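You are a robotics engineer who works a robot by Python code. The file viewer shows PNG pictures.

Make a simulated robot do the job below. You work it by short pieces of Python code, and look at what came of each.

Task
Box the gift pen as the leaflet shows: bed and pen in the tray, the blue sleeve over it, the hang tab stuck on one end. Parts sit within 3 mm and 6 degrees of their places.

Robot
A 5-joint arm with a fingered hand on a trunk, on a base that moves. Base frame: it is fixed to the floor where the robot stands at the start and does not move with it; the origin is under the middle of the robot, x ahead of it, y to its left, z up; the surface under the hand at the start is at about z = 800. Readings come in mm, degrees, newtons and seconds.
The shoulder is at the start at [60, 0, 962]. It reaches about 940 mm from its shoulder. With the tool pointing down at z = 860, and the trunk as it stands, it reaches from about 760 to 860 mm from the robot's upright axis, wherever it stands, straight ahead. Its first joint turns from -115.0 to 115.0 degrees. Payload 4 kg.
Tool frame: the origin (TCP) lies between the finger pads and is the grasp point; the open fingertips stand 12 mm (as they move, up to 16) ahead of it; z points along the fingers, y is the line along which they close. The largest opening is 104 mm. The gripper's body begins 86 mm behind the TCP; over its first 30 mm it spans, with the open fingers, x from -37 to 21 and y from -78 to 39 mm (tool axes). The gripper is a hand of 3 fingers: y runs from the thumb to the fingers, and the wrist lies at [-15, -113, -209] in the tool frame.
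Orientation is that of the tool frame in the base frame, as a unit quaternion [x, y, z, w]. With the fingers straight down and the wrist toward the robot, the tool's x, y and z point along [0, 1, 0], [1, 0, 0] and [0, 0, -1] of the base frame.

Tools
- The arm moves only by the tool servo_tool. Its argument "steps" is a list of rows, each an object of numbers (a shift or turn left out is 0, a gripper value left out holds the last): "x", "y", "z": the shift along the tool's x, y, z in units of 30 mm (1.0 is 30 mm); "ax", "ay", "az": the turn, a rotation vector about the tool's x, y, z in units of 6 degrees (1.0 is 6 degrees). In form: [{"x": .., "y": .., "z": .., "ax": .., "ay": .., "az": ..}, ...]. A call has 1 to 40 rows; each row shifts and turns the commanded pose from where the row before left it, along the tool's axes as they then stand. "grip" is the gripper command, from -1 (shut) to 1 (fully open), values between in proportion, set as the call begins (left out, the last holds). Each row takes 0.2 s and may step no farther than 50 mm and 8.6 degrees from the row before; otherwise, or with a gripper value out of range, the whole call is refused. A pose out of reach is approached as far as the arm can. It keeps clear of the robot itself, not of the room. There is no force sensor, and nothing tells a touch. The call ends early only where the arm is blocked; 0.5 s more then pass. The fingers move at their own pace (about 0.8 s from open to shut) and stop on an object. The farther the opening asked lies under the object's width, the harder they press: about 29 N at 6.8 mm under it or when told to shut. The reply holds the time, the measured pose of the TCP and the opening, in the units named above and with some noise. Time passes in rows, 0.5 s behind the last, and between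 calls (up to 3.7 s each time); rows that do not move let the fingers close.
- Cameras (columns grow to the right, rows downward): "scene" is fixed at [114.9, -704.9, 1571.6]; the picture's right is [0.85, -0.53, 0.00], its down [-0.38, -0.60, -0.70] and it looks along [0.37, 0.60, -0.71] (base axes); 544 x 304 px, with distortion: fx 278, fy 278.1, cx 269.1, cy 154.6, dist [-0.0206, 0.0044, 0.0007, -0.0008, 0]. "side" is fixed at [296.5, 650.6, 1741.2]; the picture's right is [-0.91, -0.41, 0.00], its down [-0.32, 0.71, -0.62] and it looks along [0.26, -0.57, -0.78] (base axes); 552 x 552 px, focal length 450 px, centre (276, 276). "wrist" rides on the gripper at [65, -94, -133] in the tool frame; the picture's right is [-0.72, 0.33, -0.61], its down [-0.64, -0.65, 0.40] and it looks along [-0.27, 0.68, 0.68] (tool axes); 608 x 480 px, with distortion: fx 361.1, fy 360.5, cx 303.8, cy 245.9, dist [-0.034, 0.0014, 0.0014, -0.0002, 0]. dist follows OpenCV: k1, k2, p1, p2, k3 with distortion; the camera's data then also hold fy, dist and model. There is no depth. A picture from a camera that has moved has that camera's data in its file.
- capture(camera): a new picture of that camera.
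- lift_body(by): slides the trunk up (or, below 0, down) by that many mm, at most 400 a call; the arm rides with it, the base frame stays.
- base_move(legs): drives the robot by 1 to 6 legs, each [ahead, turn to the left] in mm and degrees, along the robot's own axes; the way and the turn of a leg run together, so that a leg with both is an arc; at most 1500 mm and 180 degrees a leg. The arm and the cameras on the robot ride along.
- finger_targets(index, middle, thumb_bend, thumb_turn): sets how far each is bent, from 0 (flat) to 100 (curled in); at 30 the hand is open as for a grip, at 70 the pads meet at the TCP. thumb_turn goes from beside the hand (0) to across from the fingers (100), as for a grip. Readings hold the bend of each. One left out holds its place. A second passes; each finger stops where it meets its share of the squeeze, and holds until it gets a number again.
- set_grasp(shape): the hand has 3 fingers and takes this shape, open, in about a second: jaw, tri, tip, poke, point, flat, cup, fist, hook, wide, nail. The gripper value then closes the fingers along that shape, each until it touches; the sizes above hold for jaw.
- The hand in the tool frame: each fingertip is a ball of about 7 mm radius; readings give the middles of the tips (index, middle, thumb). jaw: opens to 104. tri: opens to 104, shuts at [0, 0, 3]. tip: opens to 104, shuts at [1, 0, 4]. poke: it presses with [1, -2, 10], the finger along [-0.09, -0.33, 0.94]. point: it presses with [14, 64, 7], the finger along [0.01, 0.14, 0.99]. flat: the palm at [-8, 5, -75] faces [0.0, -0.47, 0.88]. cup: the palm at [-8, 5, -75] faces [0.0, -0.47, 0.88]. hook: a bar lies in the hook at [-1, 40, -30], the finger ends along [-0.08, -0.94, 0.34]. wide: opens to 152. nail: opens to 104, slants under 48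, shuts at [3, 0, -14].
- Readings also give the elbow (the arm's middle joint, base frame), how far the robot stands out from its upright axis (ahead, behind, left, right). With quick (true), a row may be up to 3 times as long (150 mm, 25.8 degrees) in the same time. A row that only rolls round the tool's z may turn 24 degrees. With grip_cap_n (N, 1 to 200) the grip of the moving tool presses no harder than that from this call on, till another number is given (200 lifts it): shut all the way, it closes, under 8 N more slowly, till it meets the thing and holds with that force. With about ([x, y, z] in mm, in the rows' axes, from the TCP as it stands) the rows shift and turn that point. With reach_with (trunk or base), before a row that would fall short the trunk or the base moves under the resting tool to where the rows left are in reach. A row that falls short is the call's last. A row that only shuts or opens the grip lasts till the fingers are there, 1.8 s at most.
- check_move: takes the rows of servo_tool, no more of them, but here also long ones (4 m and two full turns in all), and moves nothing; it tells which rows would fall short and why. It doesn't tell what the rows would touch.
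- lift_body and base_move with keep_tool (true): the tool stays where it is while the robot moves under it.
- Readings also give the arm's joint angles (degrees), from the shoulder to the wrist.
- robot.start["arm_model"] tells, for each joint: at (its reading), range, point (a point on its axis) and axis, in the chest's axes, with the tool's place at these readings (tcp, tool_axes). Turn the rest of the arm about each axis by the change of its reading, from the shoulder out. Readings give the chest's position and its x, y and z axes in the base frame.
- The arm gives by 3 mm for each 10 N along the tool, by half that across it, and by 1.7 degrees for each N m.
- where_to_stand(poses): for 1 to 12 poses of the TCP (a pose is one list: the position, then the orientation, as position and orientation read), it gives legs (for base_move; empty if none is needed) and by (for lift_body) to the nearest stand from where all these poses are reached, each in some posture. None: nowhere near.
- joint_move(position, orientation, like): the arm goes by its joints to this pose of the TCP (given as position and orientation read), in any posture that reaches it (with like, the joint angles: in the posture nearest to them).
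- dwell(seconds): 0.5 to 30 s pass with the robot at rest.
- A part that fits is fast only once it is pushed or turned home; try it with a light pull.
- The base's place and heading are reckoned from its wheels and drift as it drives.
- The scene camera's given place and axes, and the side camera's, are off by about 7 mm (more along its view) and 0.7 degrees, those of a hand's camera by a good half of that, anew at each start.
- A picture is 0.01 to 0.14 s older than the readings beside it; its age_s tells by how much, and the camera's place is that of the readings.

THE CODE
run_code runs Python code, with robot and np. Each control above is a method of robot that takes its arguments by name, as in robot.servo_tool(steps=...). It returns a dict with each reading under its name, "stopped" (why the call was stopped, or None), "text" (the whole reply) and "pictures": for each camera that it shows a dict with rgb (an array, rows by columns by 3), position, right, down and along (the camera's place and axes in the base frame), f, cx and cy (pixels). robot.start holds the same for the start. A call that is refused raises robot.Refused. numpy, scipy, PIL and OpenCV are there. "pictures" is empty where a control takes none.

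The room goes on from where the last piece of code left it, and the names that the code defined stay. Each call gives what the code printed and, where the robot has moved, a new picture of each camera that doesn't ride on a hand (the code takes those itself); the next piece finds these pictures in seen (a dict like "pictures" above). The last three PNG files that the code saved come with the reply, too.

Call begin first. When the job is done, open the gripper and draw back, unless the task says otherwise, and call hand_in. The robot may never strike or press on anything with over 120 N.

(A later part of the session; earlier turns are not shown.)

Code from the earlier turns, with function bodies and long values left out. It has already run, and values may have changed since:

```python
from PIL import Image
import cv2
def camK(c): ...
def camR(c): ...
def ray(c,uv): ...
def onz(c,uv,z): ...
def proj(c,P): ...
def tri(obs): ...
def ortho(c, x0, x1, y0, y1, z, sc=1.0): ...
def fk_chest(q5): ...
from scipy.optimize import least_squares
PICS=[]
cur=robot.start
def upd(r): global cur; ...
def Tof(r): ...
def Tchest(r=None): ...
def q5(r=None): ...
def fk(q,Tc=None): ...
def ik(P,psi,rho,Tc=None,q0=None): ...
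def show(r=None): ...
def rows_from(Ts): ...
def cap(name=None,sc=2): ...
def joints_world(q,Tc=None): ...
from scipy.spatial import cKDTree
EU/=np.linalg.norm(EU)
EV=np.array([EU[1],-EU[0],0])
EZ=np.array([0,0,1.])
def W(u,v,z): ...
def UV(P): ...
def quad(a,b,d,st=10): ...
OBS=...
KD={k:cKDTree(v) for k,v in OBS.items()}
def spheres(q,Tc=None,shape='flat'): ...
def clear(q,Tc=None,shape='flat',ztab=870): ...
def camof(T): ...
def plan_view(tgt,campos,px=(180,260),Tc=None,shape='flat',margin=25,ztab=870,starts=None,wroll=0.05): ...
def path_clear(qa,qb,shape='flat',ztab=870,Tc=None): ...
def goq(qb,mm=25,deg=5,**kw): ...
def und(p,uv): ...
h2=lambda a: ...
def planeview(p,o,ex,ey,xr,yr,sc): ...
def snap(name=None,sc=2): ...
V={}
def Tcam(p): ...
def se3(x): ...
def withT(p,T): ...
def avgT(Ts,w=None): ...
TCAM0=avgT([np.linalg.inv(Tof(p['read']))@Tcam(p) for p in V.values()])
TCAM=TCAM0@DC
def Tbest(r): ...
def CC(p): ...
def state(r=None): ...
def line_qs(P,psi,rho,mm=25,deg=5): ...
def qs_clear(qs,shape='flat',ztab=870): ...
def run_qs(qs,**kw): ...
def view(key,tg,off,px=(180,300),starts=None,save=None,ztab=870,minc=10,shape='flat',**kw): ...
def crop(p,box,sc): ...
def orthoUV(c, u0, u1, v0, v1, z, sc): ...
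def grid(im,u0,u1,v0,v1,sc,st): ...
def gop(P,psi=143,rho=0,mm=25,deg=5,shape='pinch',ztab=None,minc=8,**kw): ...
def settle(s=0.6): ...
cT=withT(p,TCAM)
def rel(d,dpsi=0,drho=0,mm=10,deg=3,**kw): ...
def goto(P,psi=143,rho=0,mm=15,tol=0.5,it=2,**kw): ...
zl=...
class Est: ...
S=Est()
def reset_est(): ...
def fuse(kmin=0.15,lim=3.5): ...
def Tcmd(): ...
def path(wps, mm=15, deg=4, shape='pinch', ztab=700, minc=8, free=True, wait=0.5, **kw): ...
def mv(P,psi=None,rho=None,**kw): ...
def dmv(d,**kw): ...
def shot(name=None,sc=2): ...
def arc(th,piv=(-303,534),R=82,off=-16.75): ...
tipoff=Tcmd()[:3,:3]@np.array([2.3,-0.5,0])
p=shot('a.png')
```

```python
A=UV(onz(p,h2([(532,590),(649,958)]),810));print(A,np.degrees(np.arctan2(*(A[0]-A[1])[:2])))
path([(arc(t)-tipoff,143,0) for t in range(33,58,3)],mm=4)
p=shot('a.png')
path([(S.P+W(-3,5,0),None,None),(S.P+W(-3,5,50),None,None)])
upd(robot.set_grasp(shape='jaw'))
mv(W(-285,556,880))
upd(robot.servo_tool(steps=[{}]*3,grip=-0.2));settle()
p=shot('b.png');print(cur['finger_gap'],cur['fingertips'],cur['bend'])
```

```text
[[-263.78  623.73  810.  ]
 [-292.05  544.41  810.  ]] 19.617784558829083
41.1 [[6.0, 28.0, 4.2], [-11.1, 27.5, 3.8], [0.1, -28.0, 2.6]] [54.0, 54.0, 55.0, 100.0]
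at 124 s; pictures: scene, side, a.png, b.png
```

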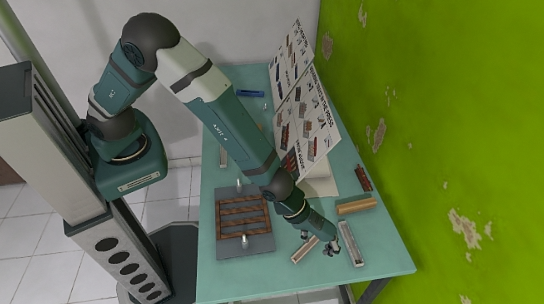

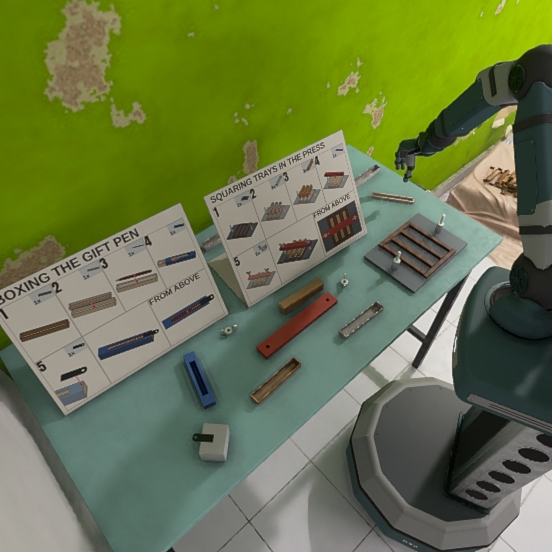

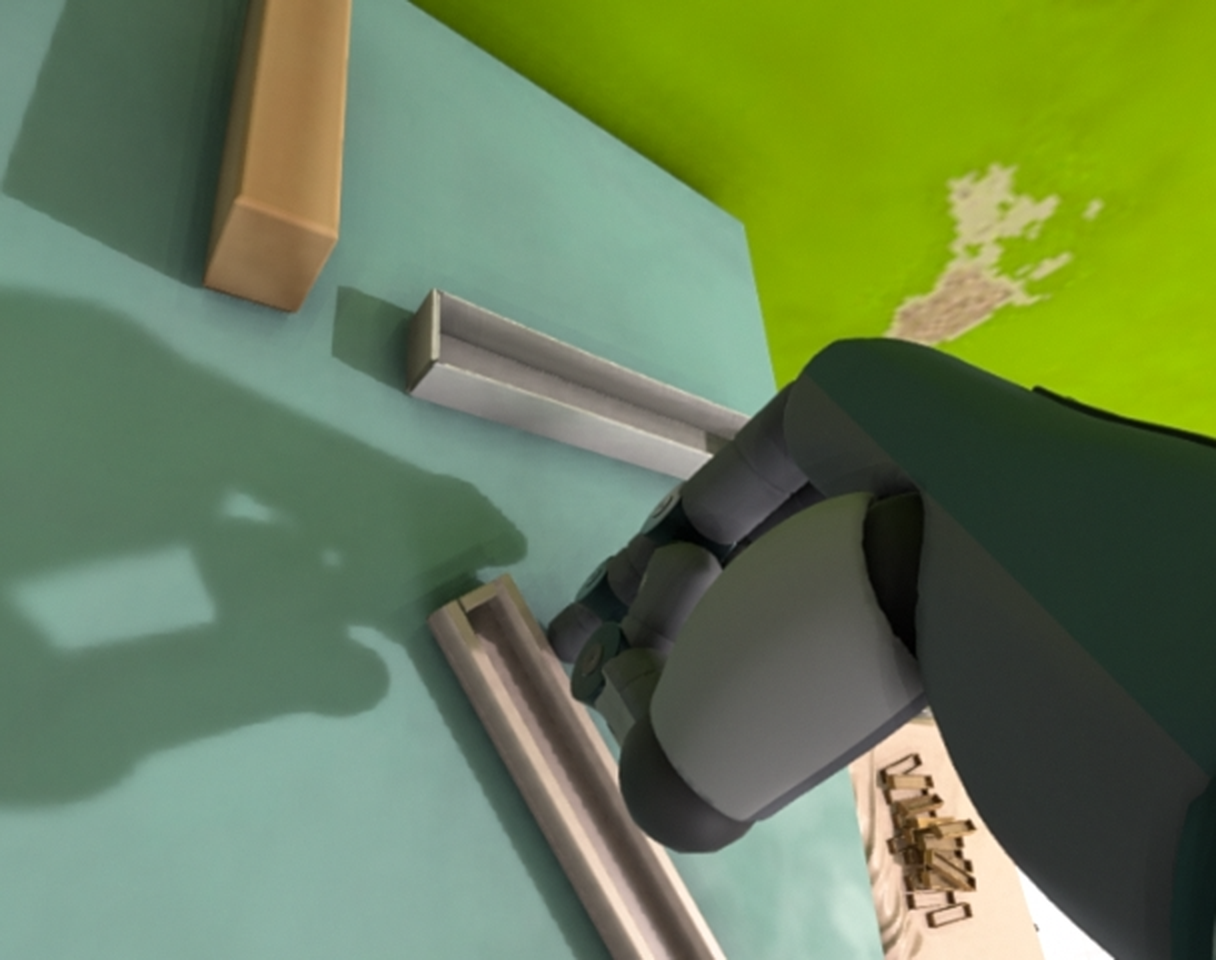

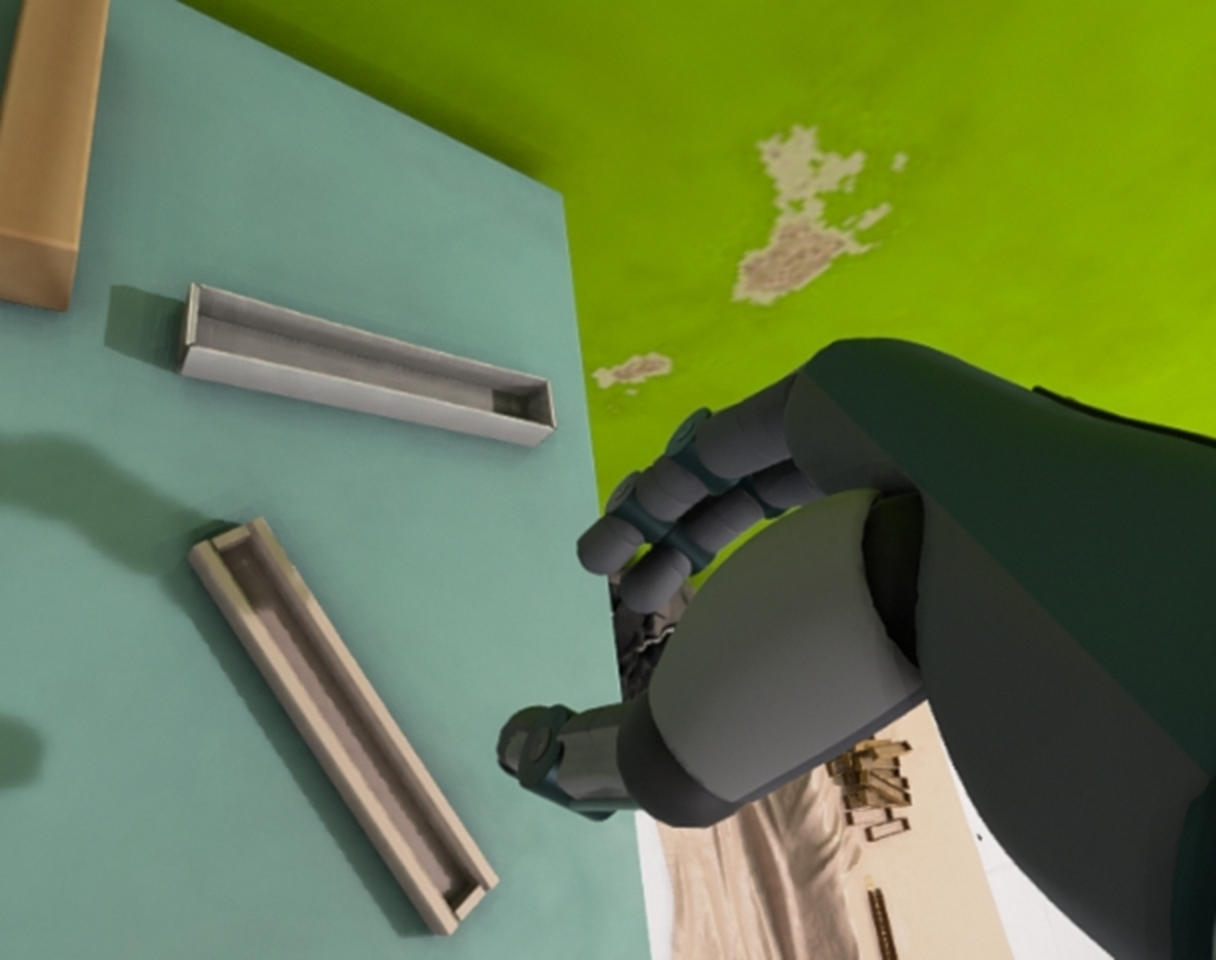

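```python
from scipy.ndimage import map_coordinates, gaussian_filter
def feat(rgb,kind):
    a=rgb.astype(float)+6
    if kind=='warm': return np.log(a[...,0]/a[...,1])*100
    if kind=='blue': return np.log(a[...,2]/a[...,1])*100
    if kind=='lum': return np.log(a.mean(2))*100
    if kind=='dark': return -np.log(a.mean(2))*100
    if kind=='rg': return a[...,0]-a[...,1]
    if kind=='bg': return a[...,2]-a[...,1]
def box_edges(dim,T,cpos,mode='sil'):
    L,Wd,H=dim;lo=np.array([-L/2,-Wd/2,0]);hi=np.array([L/2,Wd/2,H]);cl=np.linalg.inv(T)@np.r_[cpos,1]
    vis=lambda a,s:(cl[a]>hi[a]) if s else (cl[a]<lo[a])
    out=[]
    for a in range(3):
        b,d=[(1,2),(0,2),(0,1)][a]
        for sb in(0,1):
            for sd in(0,1):
                v1,v2=vis(b,sb),vis(d,sd)
                if (mode=='sil' and v1!=v2) or (mode=='all' and (v1 or v2)) or (mode=='top' and a<2 and sd==1):
                    A=np.zeros(3);A[b]=sb;A[d]=sd;B=A.copy();B[a]=1;out.append((A,B))
    return out
def bpt(dim,T,f):
    f=np.atleast_2d(f);return ((f-[.5,.5,0])*dim)@T[:3,:3].T+T[:3,3]
def edge_obs(c,dim,T,kind,rng=4,mode='sil',mask=None,thr=2.0,F=None):
    F=gaussian_filter(feat(c['rgb'],kind),0.7) if F is None else F
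    ctr=proj(c,bpt(dim,T,[.5,.5,.5 if mode=='sil' else 1]))[0];obs=[]
    for A,B in box_edges(dim,T,c['position'],mode):
        e=proj(c,bpt(dim,T,[A,B]));ln=np.linalg.norm(e[1]-e[0])
        if ln<6: continue
        m=min(0.3,2.5/ln);ts=np.linspace(m,1-m,int(min(max(ln/3,4),40)));fs=A+(B-A)*ts[:,None];uv=proj(c,bpt(dim,T,fs))
        d=(e[1]-e[0])/ln;n=np.array([d[1],-d[0]]);n*=np.sign((e.mean(0)-ctr)@n)
        ss=np.arange(-rng,rng+.01,.25)
        for f,u in zip(fs,uv):
            if not(5<u[0]<602 and 5<u[1]<474): continue
            if mask is not None and mask[int(u[1]),int(u[0])]: continue
            pr=map_coordinates(F,[u[1]+ss*n[1],u[0]+ss*n[0]],order=3,prefilter=False);g=-np.gradient(pr,.25);k=np.argmax(g)
            if g[k]<thr or k<2 or k>len(ss)-3: continue
            lo_,hi_=max(0,k-4),min(len(ss),k+5);w=np.clip(g[lo_:hi_]-0.5*g[k],0,None)
            obs.append((f,u+n*(w@ss[lo_:hi_]/w.sum()),n,1.0 if ln>60 else 1.5))
    return obs
def fit_box(cs,model,x0,kind,rngs=(6,3,2),mode='sil',masks=None,prior=None,verbose=True,thr=2.0):
    # model(x,i)->(dim,T)
    x=np.array(x0,float);Fs=[gaussian_filter(feat(c['rgb'],kind),0.6) for c in cs]
    for rng in rngs:
        O=[edge_obs(c,*model(x,i),kind,rng,mode,None if masks is None else masks[i],thr,Fs[i]) for i,c in enumerate(cs)]
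        O=[[np.array(z) for z in zip(*o)] for o in O]
        def res(x):
            r=[((proj(c,bpt(*model(x,i),o[0]))-o[1])*o[2]).sum(1)*o[3] for i,(c,o) in enumerate(zip(cs,O)) if len(o)]
            return np.concatenate(r+([prior(x)] if prior else []))
        o=least_squares(res,x,loss='cauchy',f_scale=0.5);x=o.x
    if verbose: print('fit',x,'n',len(o.fun),'med',np.round(np.median(np.abs(o.fun)),2))
    return x
def flatT(u,v,z,hd):
    # hd: heading of the long axis, degrees from +u toward +v
    T=np.eye(4);h=np.radians(hd);ex=np.cos(h)*EU+np.sin(h)*EV;T[:3,0]=ex;T[:3,1]=np.cross(EZ,ex);T[:3,3]=W(u,v,z);return T
def overlay(c,boxes,name=None,sc=4,pad=25,box=None,pts=None):
    allp=np.vstack([proj(c,bpt(np.array(d),T,[[i,j,k] for i in(0,1) for j in(0,1) for k in(0,1)])) for d,T in boxes]) if boxes else None
    if box is None:
        x0,y0=np.clip(allp.min(0)-pad,0,[600,470]).astype(int);x1,y1=np.clip(allp.max(0)+pad,10,[608,480]).astype(int)
    else: x0,y0,x1,y1=box
    im=np.array(crop(c,(x0,y0,x1,y1),sc));g=255*(np.clip(im/np.percentile(im,99.5),0,1))**0.8;im=g.astype(np.uint8)
    cols=[(255,0,0),(0,255,255),(255,255,0),(255,0,255)]
    for j,(d,T) in enumerate(boxes):
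        for A,B in box_edges(d,T,c['position'],'all'):
            uv=(proj(c,bpt(np.array(d),T,A+(B-A)*np.linspace(0,1,25 if A[0]!=B[0] else 6)[:,None]))+.5-[x0,y0])*sc-.5
            for u in uv: cv2.circle(im,(int(round(u[0])),int(round(u[1]))),1,cols[j%4],-1)
    if pts is not None:
        for u in (proj(c,pts)+.5-[x0,y0])*sc-.5: cv2.circle(im,(int(round(u[0])),int(round(u[1]))),3,(255,0,255),1)
    if name: Image.fromarray(im).save(name)
    return im
A=UV(onz(p,h2([(189,551),(261,517),(499,881),(449,935)]),810));print(A)
d=A[:2].mean(0)-A[2:].mean(0);hd=np.degrees(np.arctan2(d[1],d[0]));ce=A.mean(0);print(ce,hd)
x=fit_box([p],lambda x,i:(x[3:6],flatT(x[0],x[1],800,x[2])),[ce[0],ce[1],hd,128.5,19.5,10],'warm',prior=lambda x:[(x[5]-10)*.5])
overlay(p,[(x[3:6],flatT(x[0],x[1],800,x[2]))],'a.png')
cs=[CC(V[k]) for k in 'ghjk']
xb=fit_box(cs,lambda x,i:(x[3:6],flatT(x[0],x[1],x[6],x[2])@se3(np.r_[x[7+3*i:10+3*i],0,0,0])),[-303,565,90,128.5,19.5,10,799]+[0]*12,'warm',prior=lambda x:x[7:]*2)
cs=[CC(V[k]) for k in 'abcdef']
xt=fit_box(cs,lambda x,i:(x[3:6],flatT(x[0],x[1],x[6],x[2])@se3(np.r_[x[7+3*i:10+3*i],0,0,0])),[420,335,-2,134,24,16,799]+[0]*18,'warm',prior=lambda x:x[7:]*2)
xs=fit_box(cs,lambda x,i:(x[3:6],flatT(x[0],x[1],x[6],x[2])@se3(np.r_[x[7+3*i:10+3*i],0,0,0])),[547.3,451.4,106,134,27,19.5,799]+[0]*18,'blue',prior=lambda x:x[7:]*2)
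```

```text
[[-206.07  593.08  810.  ]
 [-223.34  606.27  810.  ]
 [-297.35  503.29  810.  ]
 [-281.06  491.92  810.  ]]
[-251.95  548.64  810.  ] 53.873302850980586
fit [-252.09  549.38   54.3   126.84   20.37   10.39] n 113 med 0.04
fit [-303.76  565.6    89.43  130.31   21.89    7.49  798.38    0.89    0.55   -0.03    0.02   -0.07    0.11   -0.6     0.92   -0.24    0.     -0.1     0.07] n 395 med 0.04
fit [420.24 334.72  -2.34 135.18  24.22  14.44 802.08   0.28   0.02  -0.1    0.35  -0.01   0.01  -0.29  -0.09   0.05  -0.14  -0.31  -0.99  -0.07   0.58   0.06
   0.05   0.12   0.03] n 437 med 0.2
fit [548.   451.98 105.55 135.01  28.04  17.32 799.94   0.06   0.47  -0.11  -0.1    0.2    0.14   0.54   0.02  -0.05   0.2   -0.36   0.29  -0.09  -0.2   -0.18
  -0.14  -0.01   0.03] n 623 med 0.06
at 124 s; pictures: a.png
```

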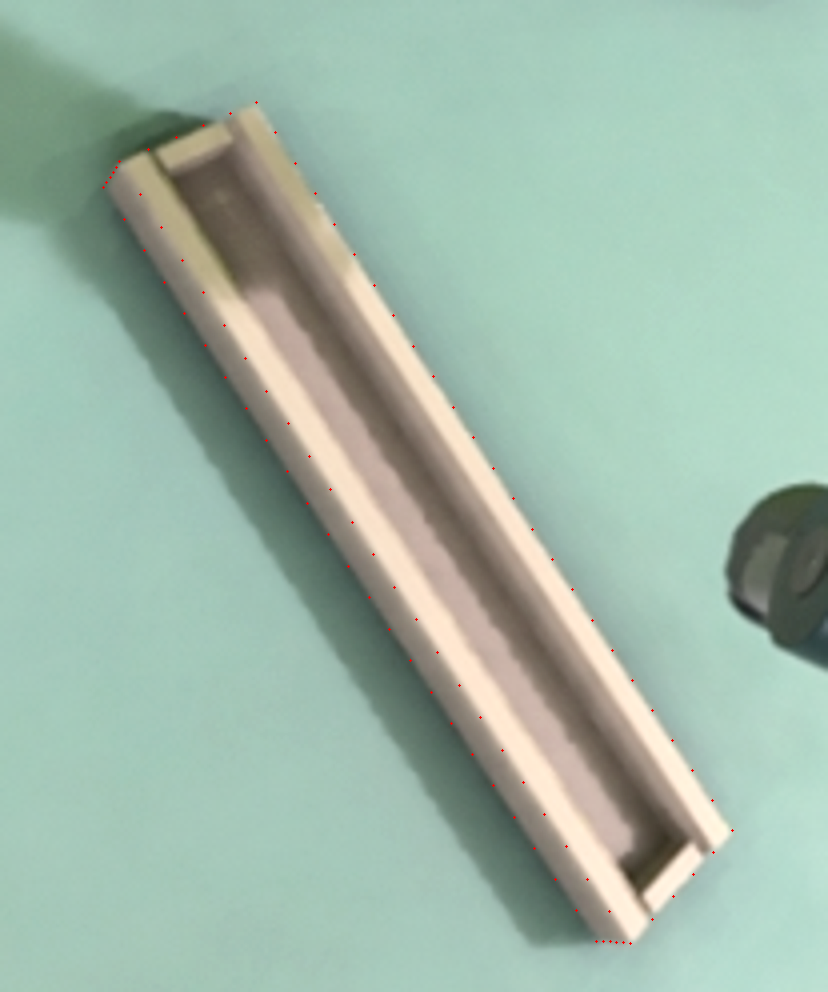

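```python
def tool_az(P,psi=143,rho=0):
    q,ok=ik(P,psi,rho,S.Tc);T=fk(q,S.Tc);a=UV(T[:3,0]);return np.degrees(np.arctan2(a[1],a[0]))
print(tool_az(W(-234,530,812)))
upd(robot.set_grasp(shape='poke'))
def arc2(h,piv=(-289.2,497.8),R=113,off=16.75):
    t=np.radians(h);return W(piv[0]+R*np.cos(t)-off*np.sin(t),piv[1]+R*np.sin(t)+off*np.cos(t),813.0)
tipoff=Tcmd()[:3,:3]@np.array([2.3,-0.5,0])
st=arc2(54.3,off=25)-tipoff
path([(st+[0,0,40],143,0),(st,143,0)],mm=10)
path([(arc2(h)-tipoff,143,0) for h in np.arange(54,30,-2.5)],mm=4)
path([(S.P+W(-3,5,0),None,None),(S.P+W(-3,5,40),None,None),(W(-260,550,880),None,None)])
p=shot()
x=fit_box([p],lambda x,i:(x[3:6],flatT(x[0],x[1],800,x[2])),[-235,531,32,127,19.5,10],'rg',rngs=(12,8,4,2),prior=lambda x:[(x[5]-10)*.5,(x[3]-127)*.3,(x[4]-19.5)*.5])
overlay(p,[(x[3:6],flatT(x[0],x[1],800,x[2]))],'a.png');print(tool_az(W(x[0],x[1],812)))
```

```text
30.102063003132955
fit [-232.56  529.16   35.6   127.59   20.65    9.5 ] n 113 med 0.03
30.01633549154864
at 136 s; pictures: scene, side, a.png
```

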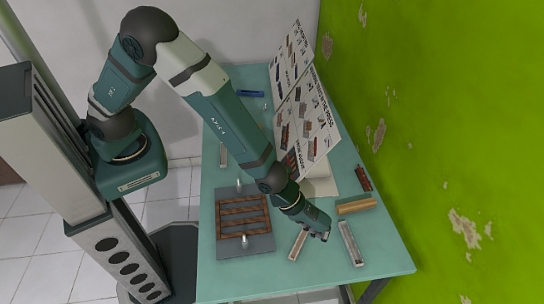

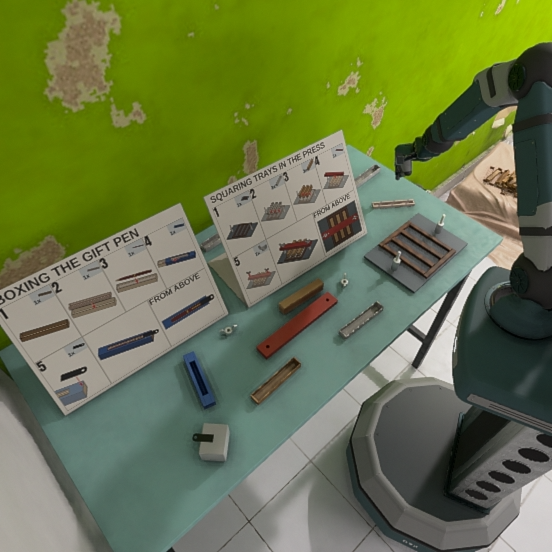

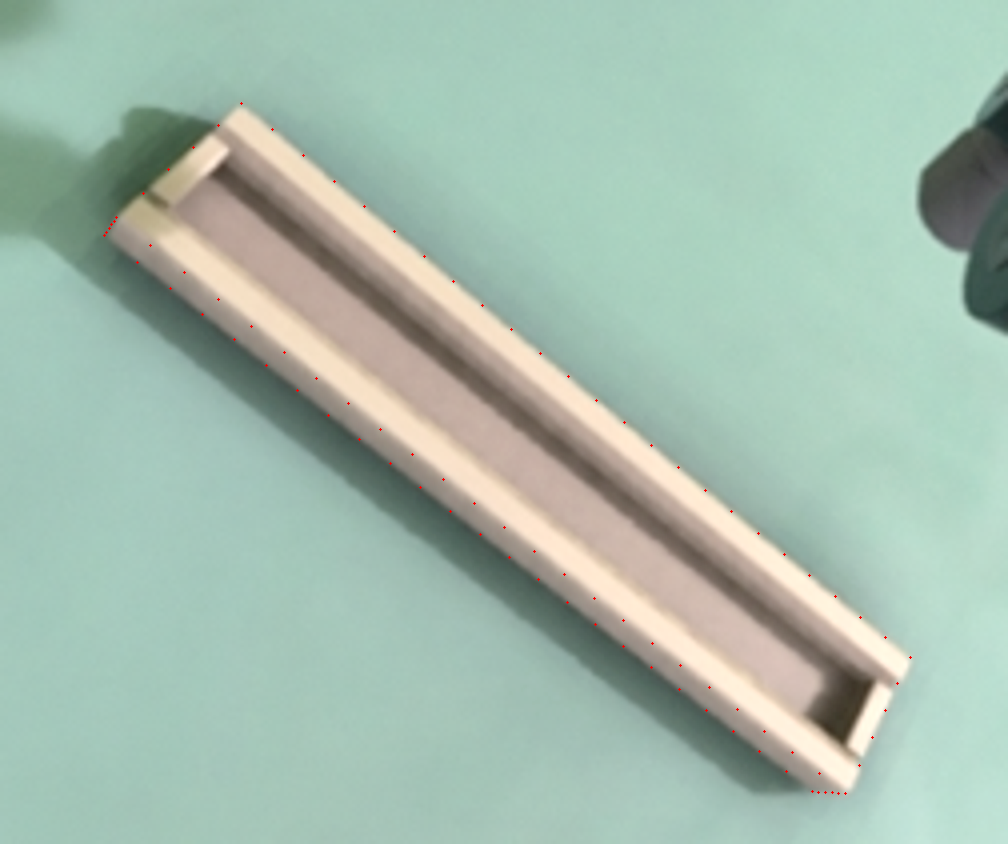

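```python
pv=(x[0]-63.5*np.cos(np.radians(x[2])),x[1]-63.5*np.sin(np.radians(x[2])))
st=arc2(x[2],pv,115,off=24)-tipoff
path([(st+[0,0,30],143,0),(st,143,0)],mm=10)
path([(arc2(h,pv,115)-tipoff,143,0) for h in np.linspace(x[2],x[2]-6.6,4)],mm=3)
path([(S.P+W(-3,5,0),None,None),(S.P+W(-3,5,40),None,None),(W(-240,535,880),None,None)])
upd(robot.set_grasp(shape='jaw'));upd(robot.servo_tool(steps=[{}]*3,grip=-0.25));settle()
p=shot()
x=fit_box([p],lambda x,i:(x[3:6],flatT(x[0],x[1],800,x[2])),[-229,523,30.5,127.5,20.6,9.5],'rg',rngs=(10,6,4,2),prior=lambda x:[(x[5]-9.5)*.5,(x[3]-127.5)*.3,(x[4]-20.6)*.5])
overlay(p,[(x[3:6],flatT(x[0],x[1],800,x[2]))],'a.png');print(tool_az(W(x[0],x[1],812)));print(cur['fingertips'],cur['finger_gap'])
Image.fromarray(p['rgb']).resize((1216,960),Image.LANCZOS).save('b.png')
```

```text
fit [-226.64  522.23   29.96  127.59   20.59    9.38] n 108 med 0.04
29.837810820450887
[[6.4, 27.3, 3.9], [-11.0, 26.7, 4.8], [-0.4, -27.3, 2.5]] 39.4
at 148 s; pictures: scene, side, a.png, b.png
```

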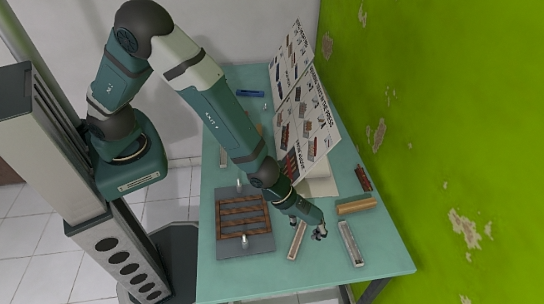

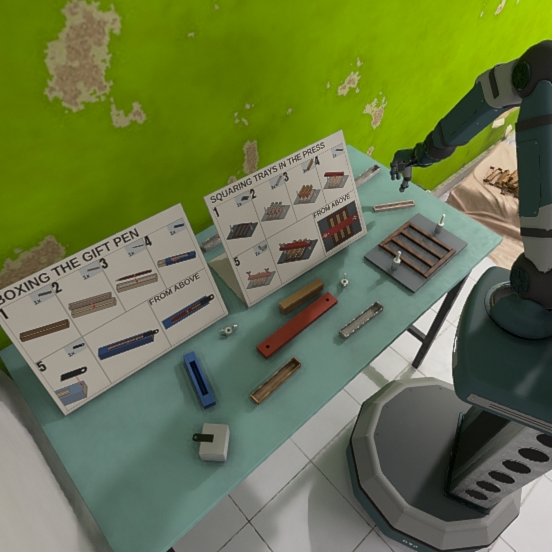

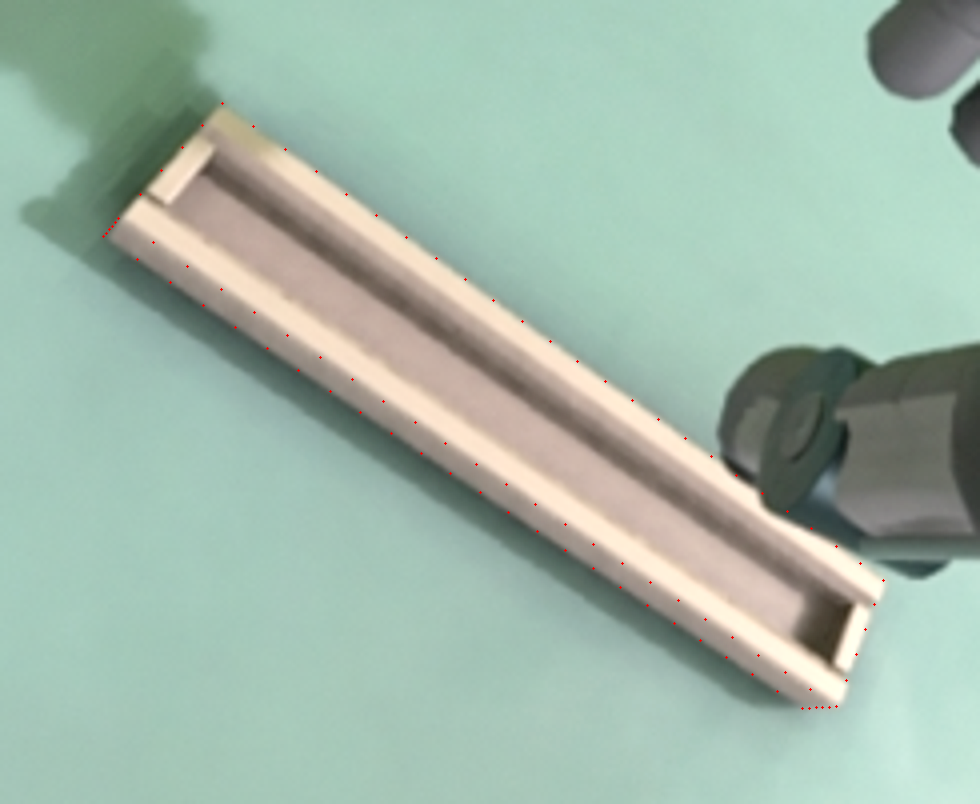

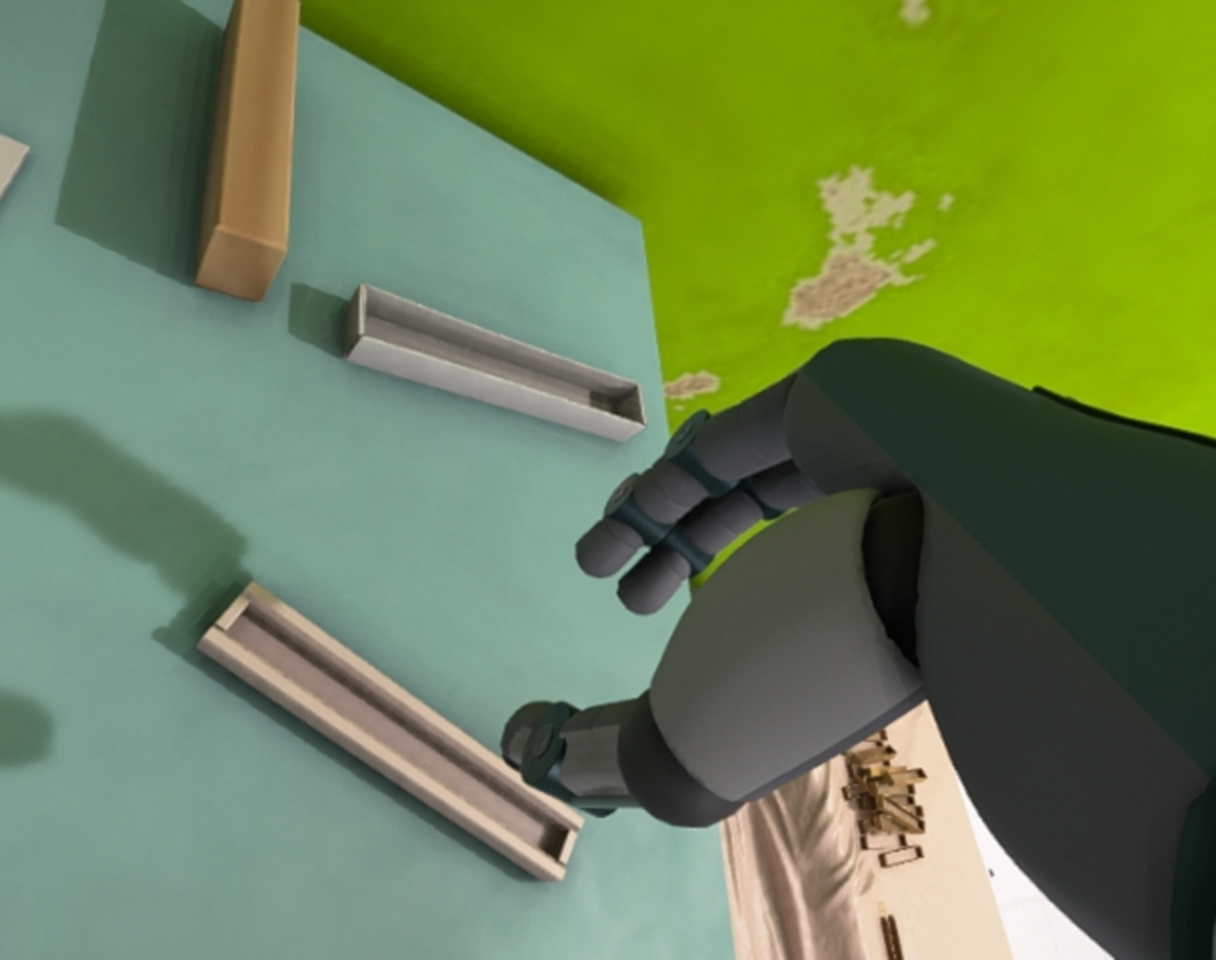

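```python
Tb=flatT(x[0],x[1],800,x[2]);BD=np.array([127.4,20.4,9.5])
G=Tb[:3,3]+Tb[:3,0]*1
mv([G[0],G[1],830],141,0);p=shot()
x=fit_box([p],lambda x,i:(BD,flatT(x[0],x[1],800,x[2])),x[:3],'rg',rngs=(4,2))
Tb=flatT(x[0],x[1],800,x[2]);G=Tb[:3,3]+Tb[:3,0]*1
mv([G[0],G[1],813.0],mm=4);print(S.e);p=shot('b.png')
x=fit_box([p],lambda x,i:(BD,flatT(x[0],x[1],800,x[2])),x[:3],'rg',rngs=(4,2));overlay(p,[(BD,flatT(x[0],x[1],800,x[2]))],'a.png',sc=3)
print(np.linalg.inv(Tcmd())@flatT(x[0],x[1],800,x[2]))
```

```text
Traceback (most recent call last):
  File "code30", line 4, in <module>
    mv([G[0],G[1],830],141,0);p=shot()
    ~~^^^^^^^^^^^^^^^^^^^^^^^
  File "code25", line 41, in mv
    def mv(P,psi=None,rho=None,**kw): return path([(P,psi,rho)],**kw)
                                             ~~~~^^^^^^^^^^^^^^^^^^^^
  File "code25", line 30, in path
    if min(pc.values())<minc: raise Exception('not clear %s'%pc)
                              ^^^^^^^^^^^^^^^^^^^^^^^^^^^^^^^^^^
Exception: not clear {'l2': 84, 'l1': 480, 'wallb': 273, 'walll': 776, 'press': 7, 'table': 118}
at 148 s; pictures: none, as the robot has not moved
```

```python
Pp,e=tri([(CC(V['g']),h2((852,718))),(CC(V['h']),h2((1188,177)))]);print(UV(Pp),e)
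Pq,e=tri([(CC(V['g']),h2((640,635))),(CC(V['h']),h2((928,222)))]);print(UV(Pq),e)
OBS['press']=np.vstack([quad(W(-235,275,825),W(40,275,825),W(-235,465,825))]+[np.array([W(u,UV(Pp)[1],z) for z in range(800,int(Pp[2])+10,5)]) for u in (UV(Pp)[0],UV(Pp)[0]+205)]);KD['press']=cKDTree(OBS['press'])
mv([G[0],G[1],830],141,0);p=shot()
x=fit_box([p],lambda x,i:(BD,flatT(x[0],x[1],800,x[2])),x[:3],'rg',rngs=(4,2))
Tb=flatT(x[0],x[1],800,x[2]);G=Tb[:3,3]+Tb[:3,0]*1
mv([G[0],G[1],813.0],mm=4);print(S.e);p=shot('b.png')
x=fit_box([p],lambda x,i:(BD,flatT(x[0],x[1],800,x[2])),x[:3],'rg',rngs=(4,2));overlay(p,[(BD,flatT(x[0],x[1],800,x[2]))],'a.png',sc=3)
print(np.linalg.inv(Tcmd())@flatT(x[0],x[1],800,x[2]))
```

```text
[-231.01  368.28  872.38] [array([-0. , -0.4]), array([0.1, 0.3])]
[-252.94  453.49  808.36] [array([ 0. , -0.6]), array([0.2, 0.5])]
fit [-227.26  521.6    29.89] n 75 med 0.25
[ 0.7  -0.15  0.04]
fit [-226.81  521.53   29.82] n 74 med 0.21
[[ 1.   -0.    0.   -0.73]
 [-0.   -1.    0.03 -0.8 ]
 [ 0.   -0.03 -1.   12.99]
 [ 0.    0.    0.    1.  ]]
at 152 s; pictures: scene, side, b.png, a.png
```

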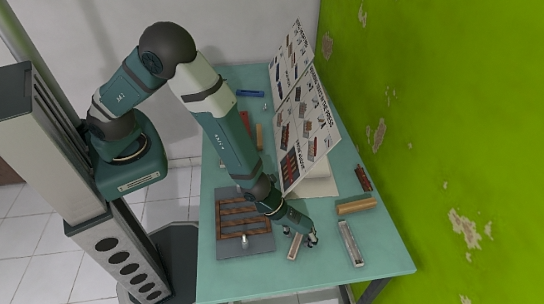

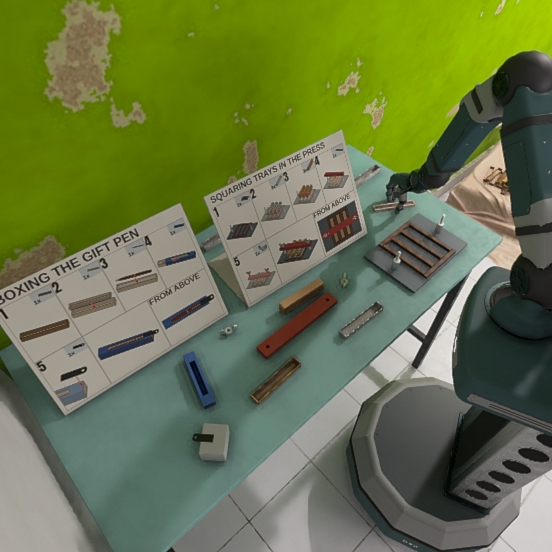

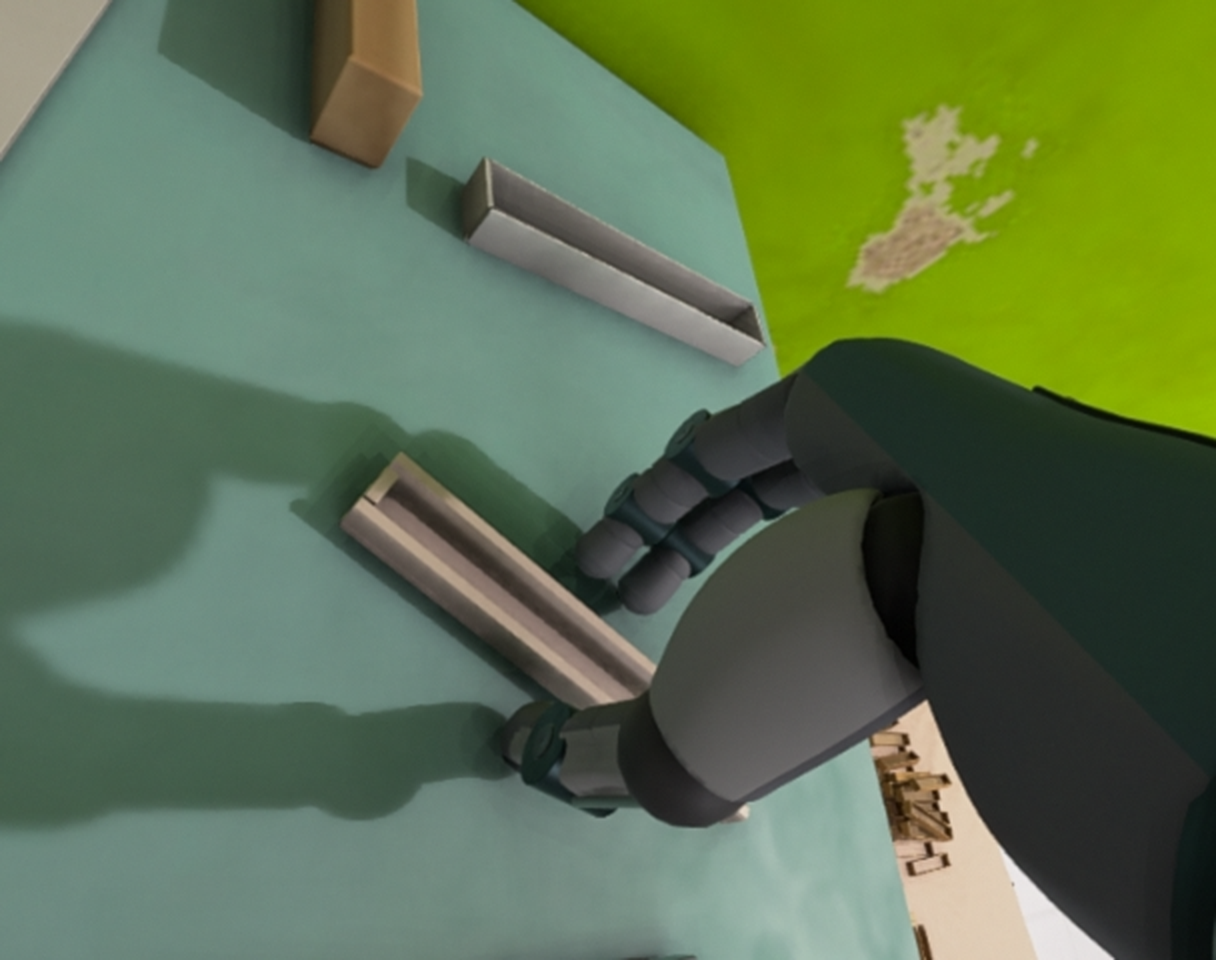

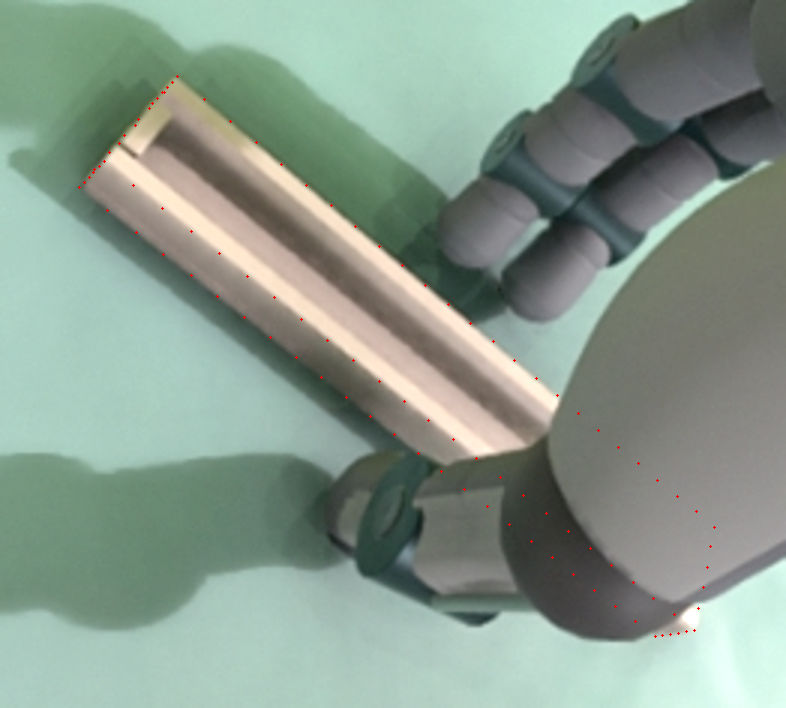

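```python
dmv([0,0,-1]+Tcmd()[:3,1]*-0.4)
upd(robot.servo_tool(steps=[{}],grip=-1,grip_cap_n=6));settle(1.0);print(cur['finger_gap'],cur['fingertips'],cur['bend'])
p=shot('a.png')
dmv([0,0,25],mm=5);print(cur['finger_gap'],cur['fingertips'],cur['bend'],S.e)
p=shot('b.png')
```

```text
14.8 [[6.1, 14.8, 3.7], [-12.7, 14.4, 3.8], [-0.1, -16.9, 3.2]] [64.0, 64.0, 64.0, 100.0]
14.7 [[6.1, 14.8, 3.7], [-10.7, 14.3, 4.4], [-0.1, -16.9, 3.2]] [64.0, 64.0, 64.0, 100.0] [-1.06 -0.75  1.29]
at 157 s; pictures: scene, side, a.png, b.png
```

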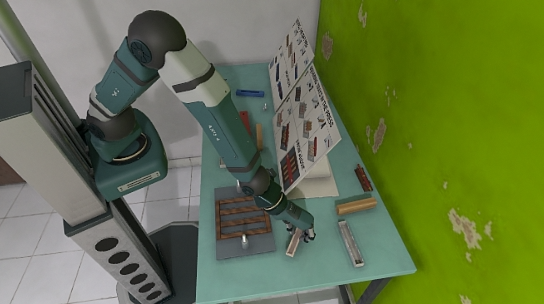

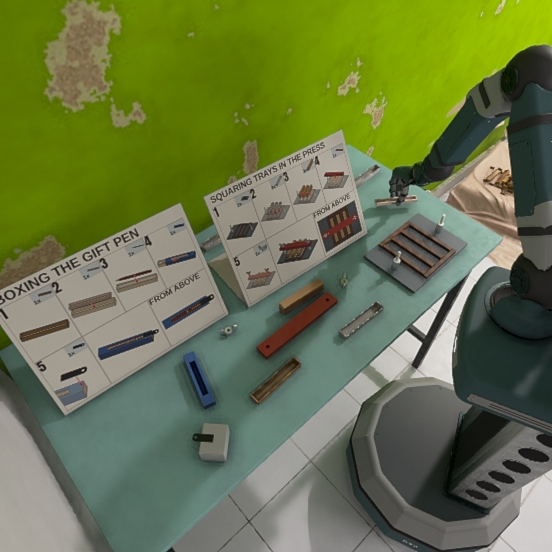

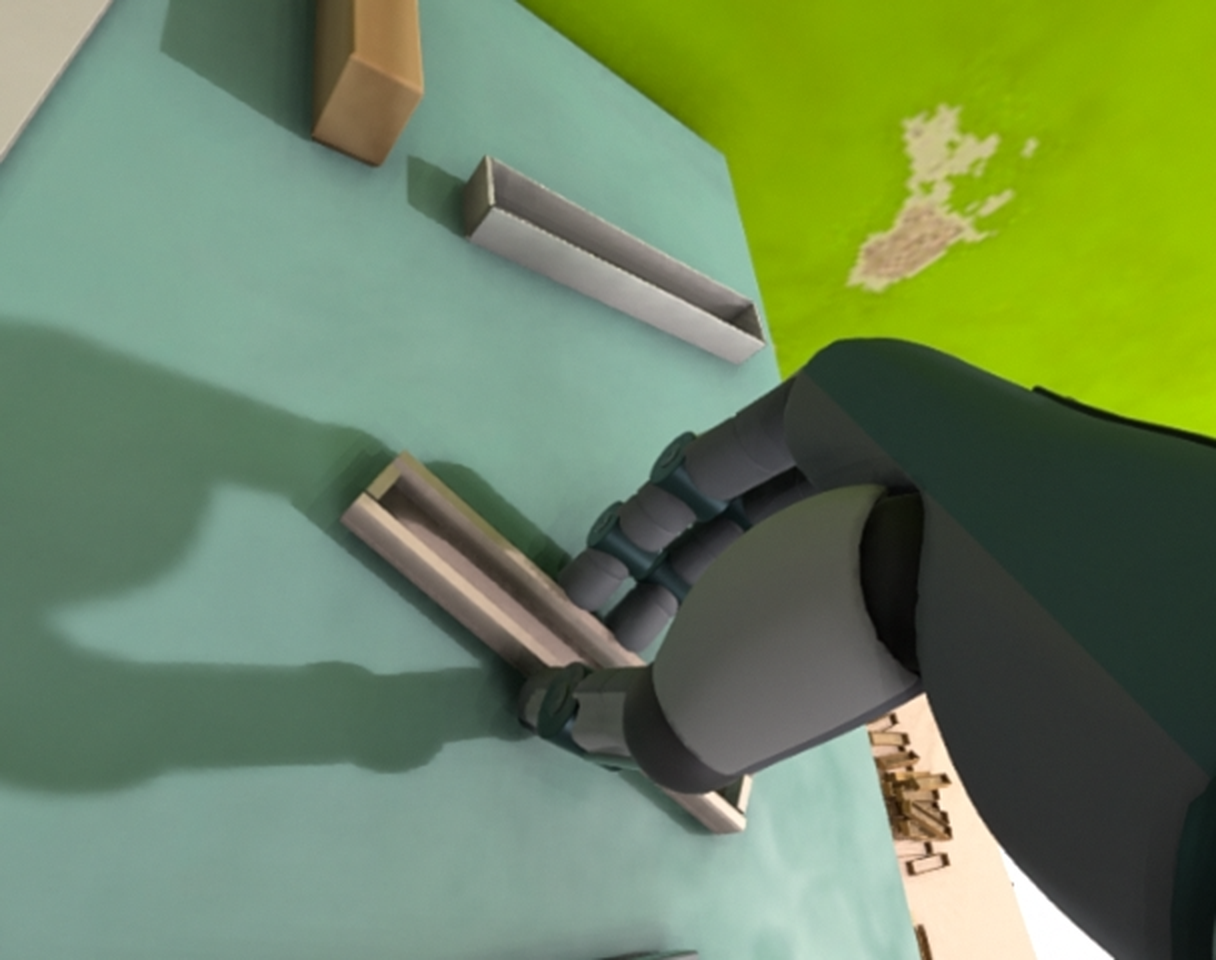

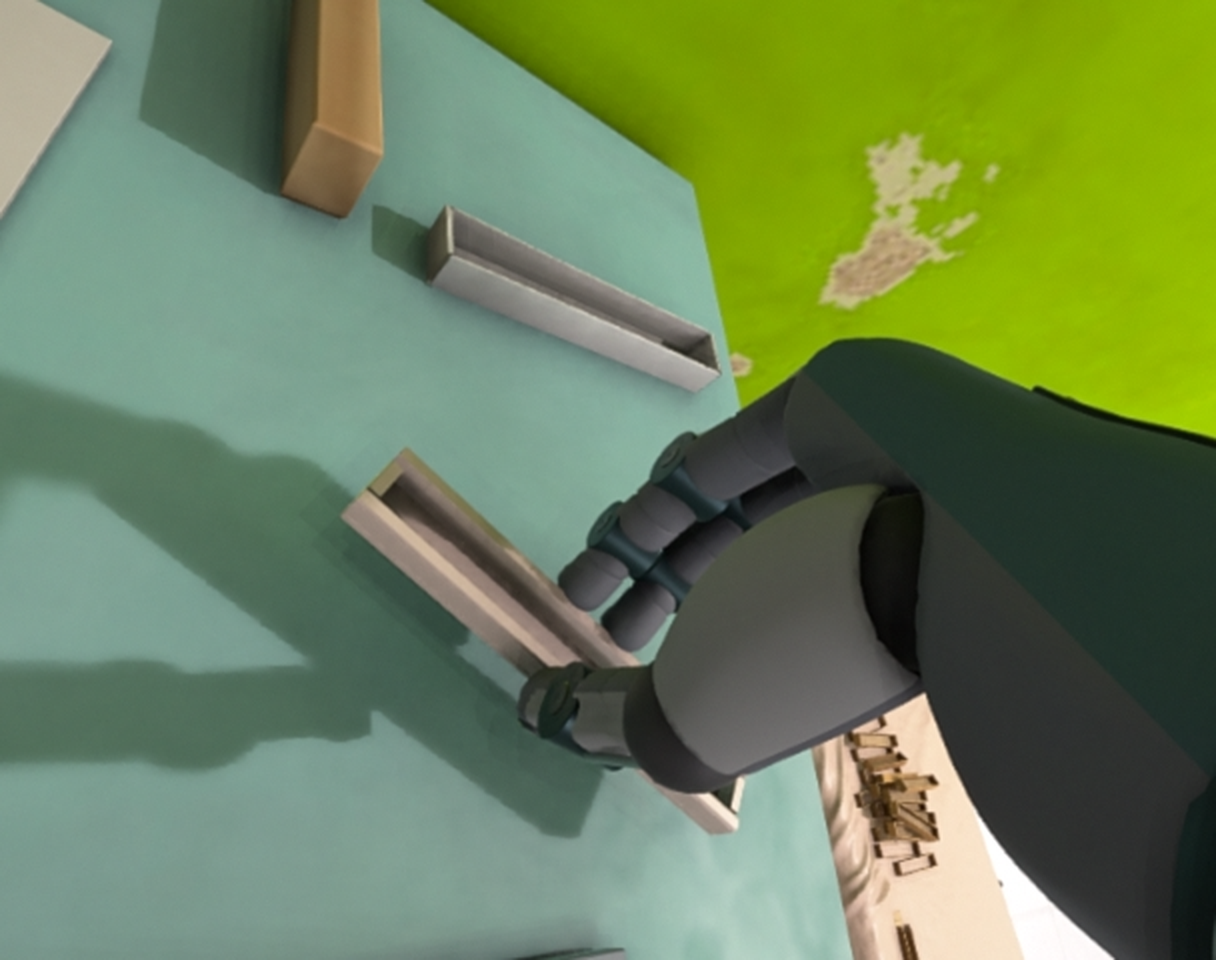

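```python
def handmask(p,dil=3):
    a=p['rgb'].astype(float);m=np.zeros((480,608),np.uint8)
    return m
def polymask(polys):
    m=np.zeros((480,608),np.uint8)
    for q in polys: cv2.fillPoly(m,[(np.array(q)/2).astype(np.int32)],1)
    return m>0
MB=polymask([[(545,570),(600,480),(800,330),(1216,330),(1216,960),(930,960),(900,700),(760,785),(700,802),(640,790),(505,735),(505,665),(570,652),(610,660)]])
FLIP=np.diag([1,-1,-1,1.])
def inhand(p,dim,x0,kind='rg',mask=None,rngs=(5,3,2),prior=None):
    cT=withT(p,TCAM);mdl=lambda x,i:(dim,se3(x)@FLIP)
    x=fit_box([cT],mdl,x0,kind,rngs=rngs,masks=[mask],prior=prior);return x
x1=inhand(PICS[-2],BD,[-0.7,-0.4,12,-2,0,0],mask=MB)
x2=inhand(PICS[-1],BD,x1,mask=MB)
settle(5);p=shot();x3=inhand(p,BD,x2,mask=MB)
overlay(withT(p,TCAM),[(BD,se3(x3)@FLIP)],'a.png',sc=5)
```

```text
fit [-0.32 -2.49 12.5   4.92  0.71  1.59] n 62 med 0.11
fit [-0.11 -1.65 14.31  5.06  1.66  1.97] n 63 med 0.18
fit [ 0.   -2.22 13.71  4.15 -0.17  4.2 ] n 65 med 0.09
at 162 s; pictures: scene, side, a.png
```

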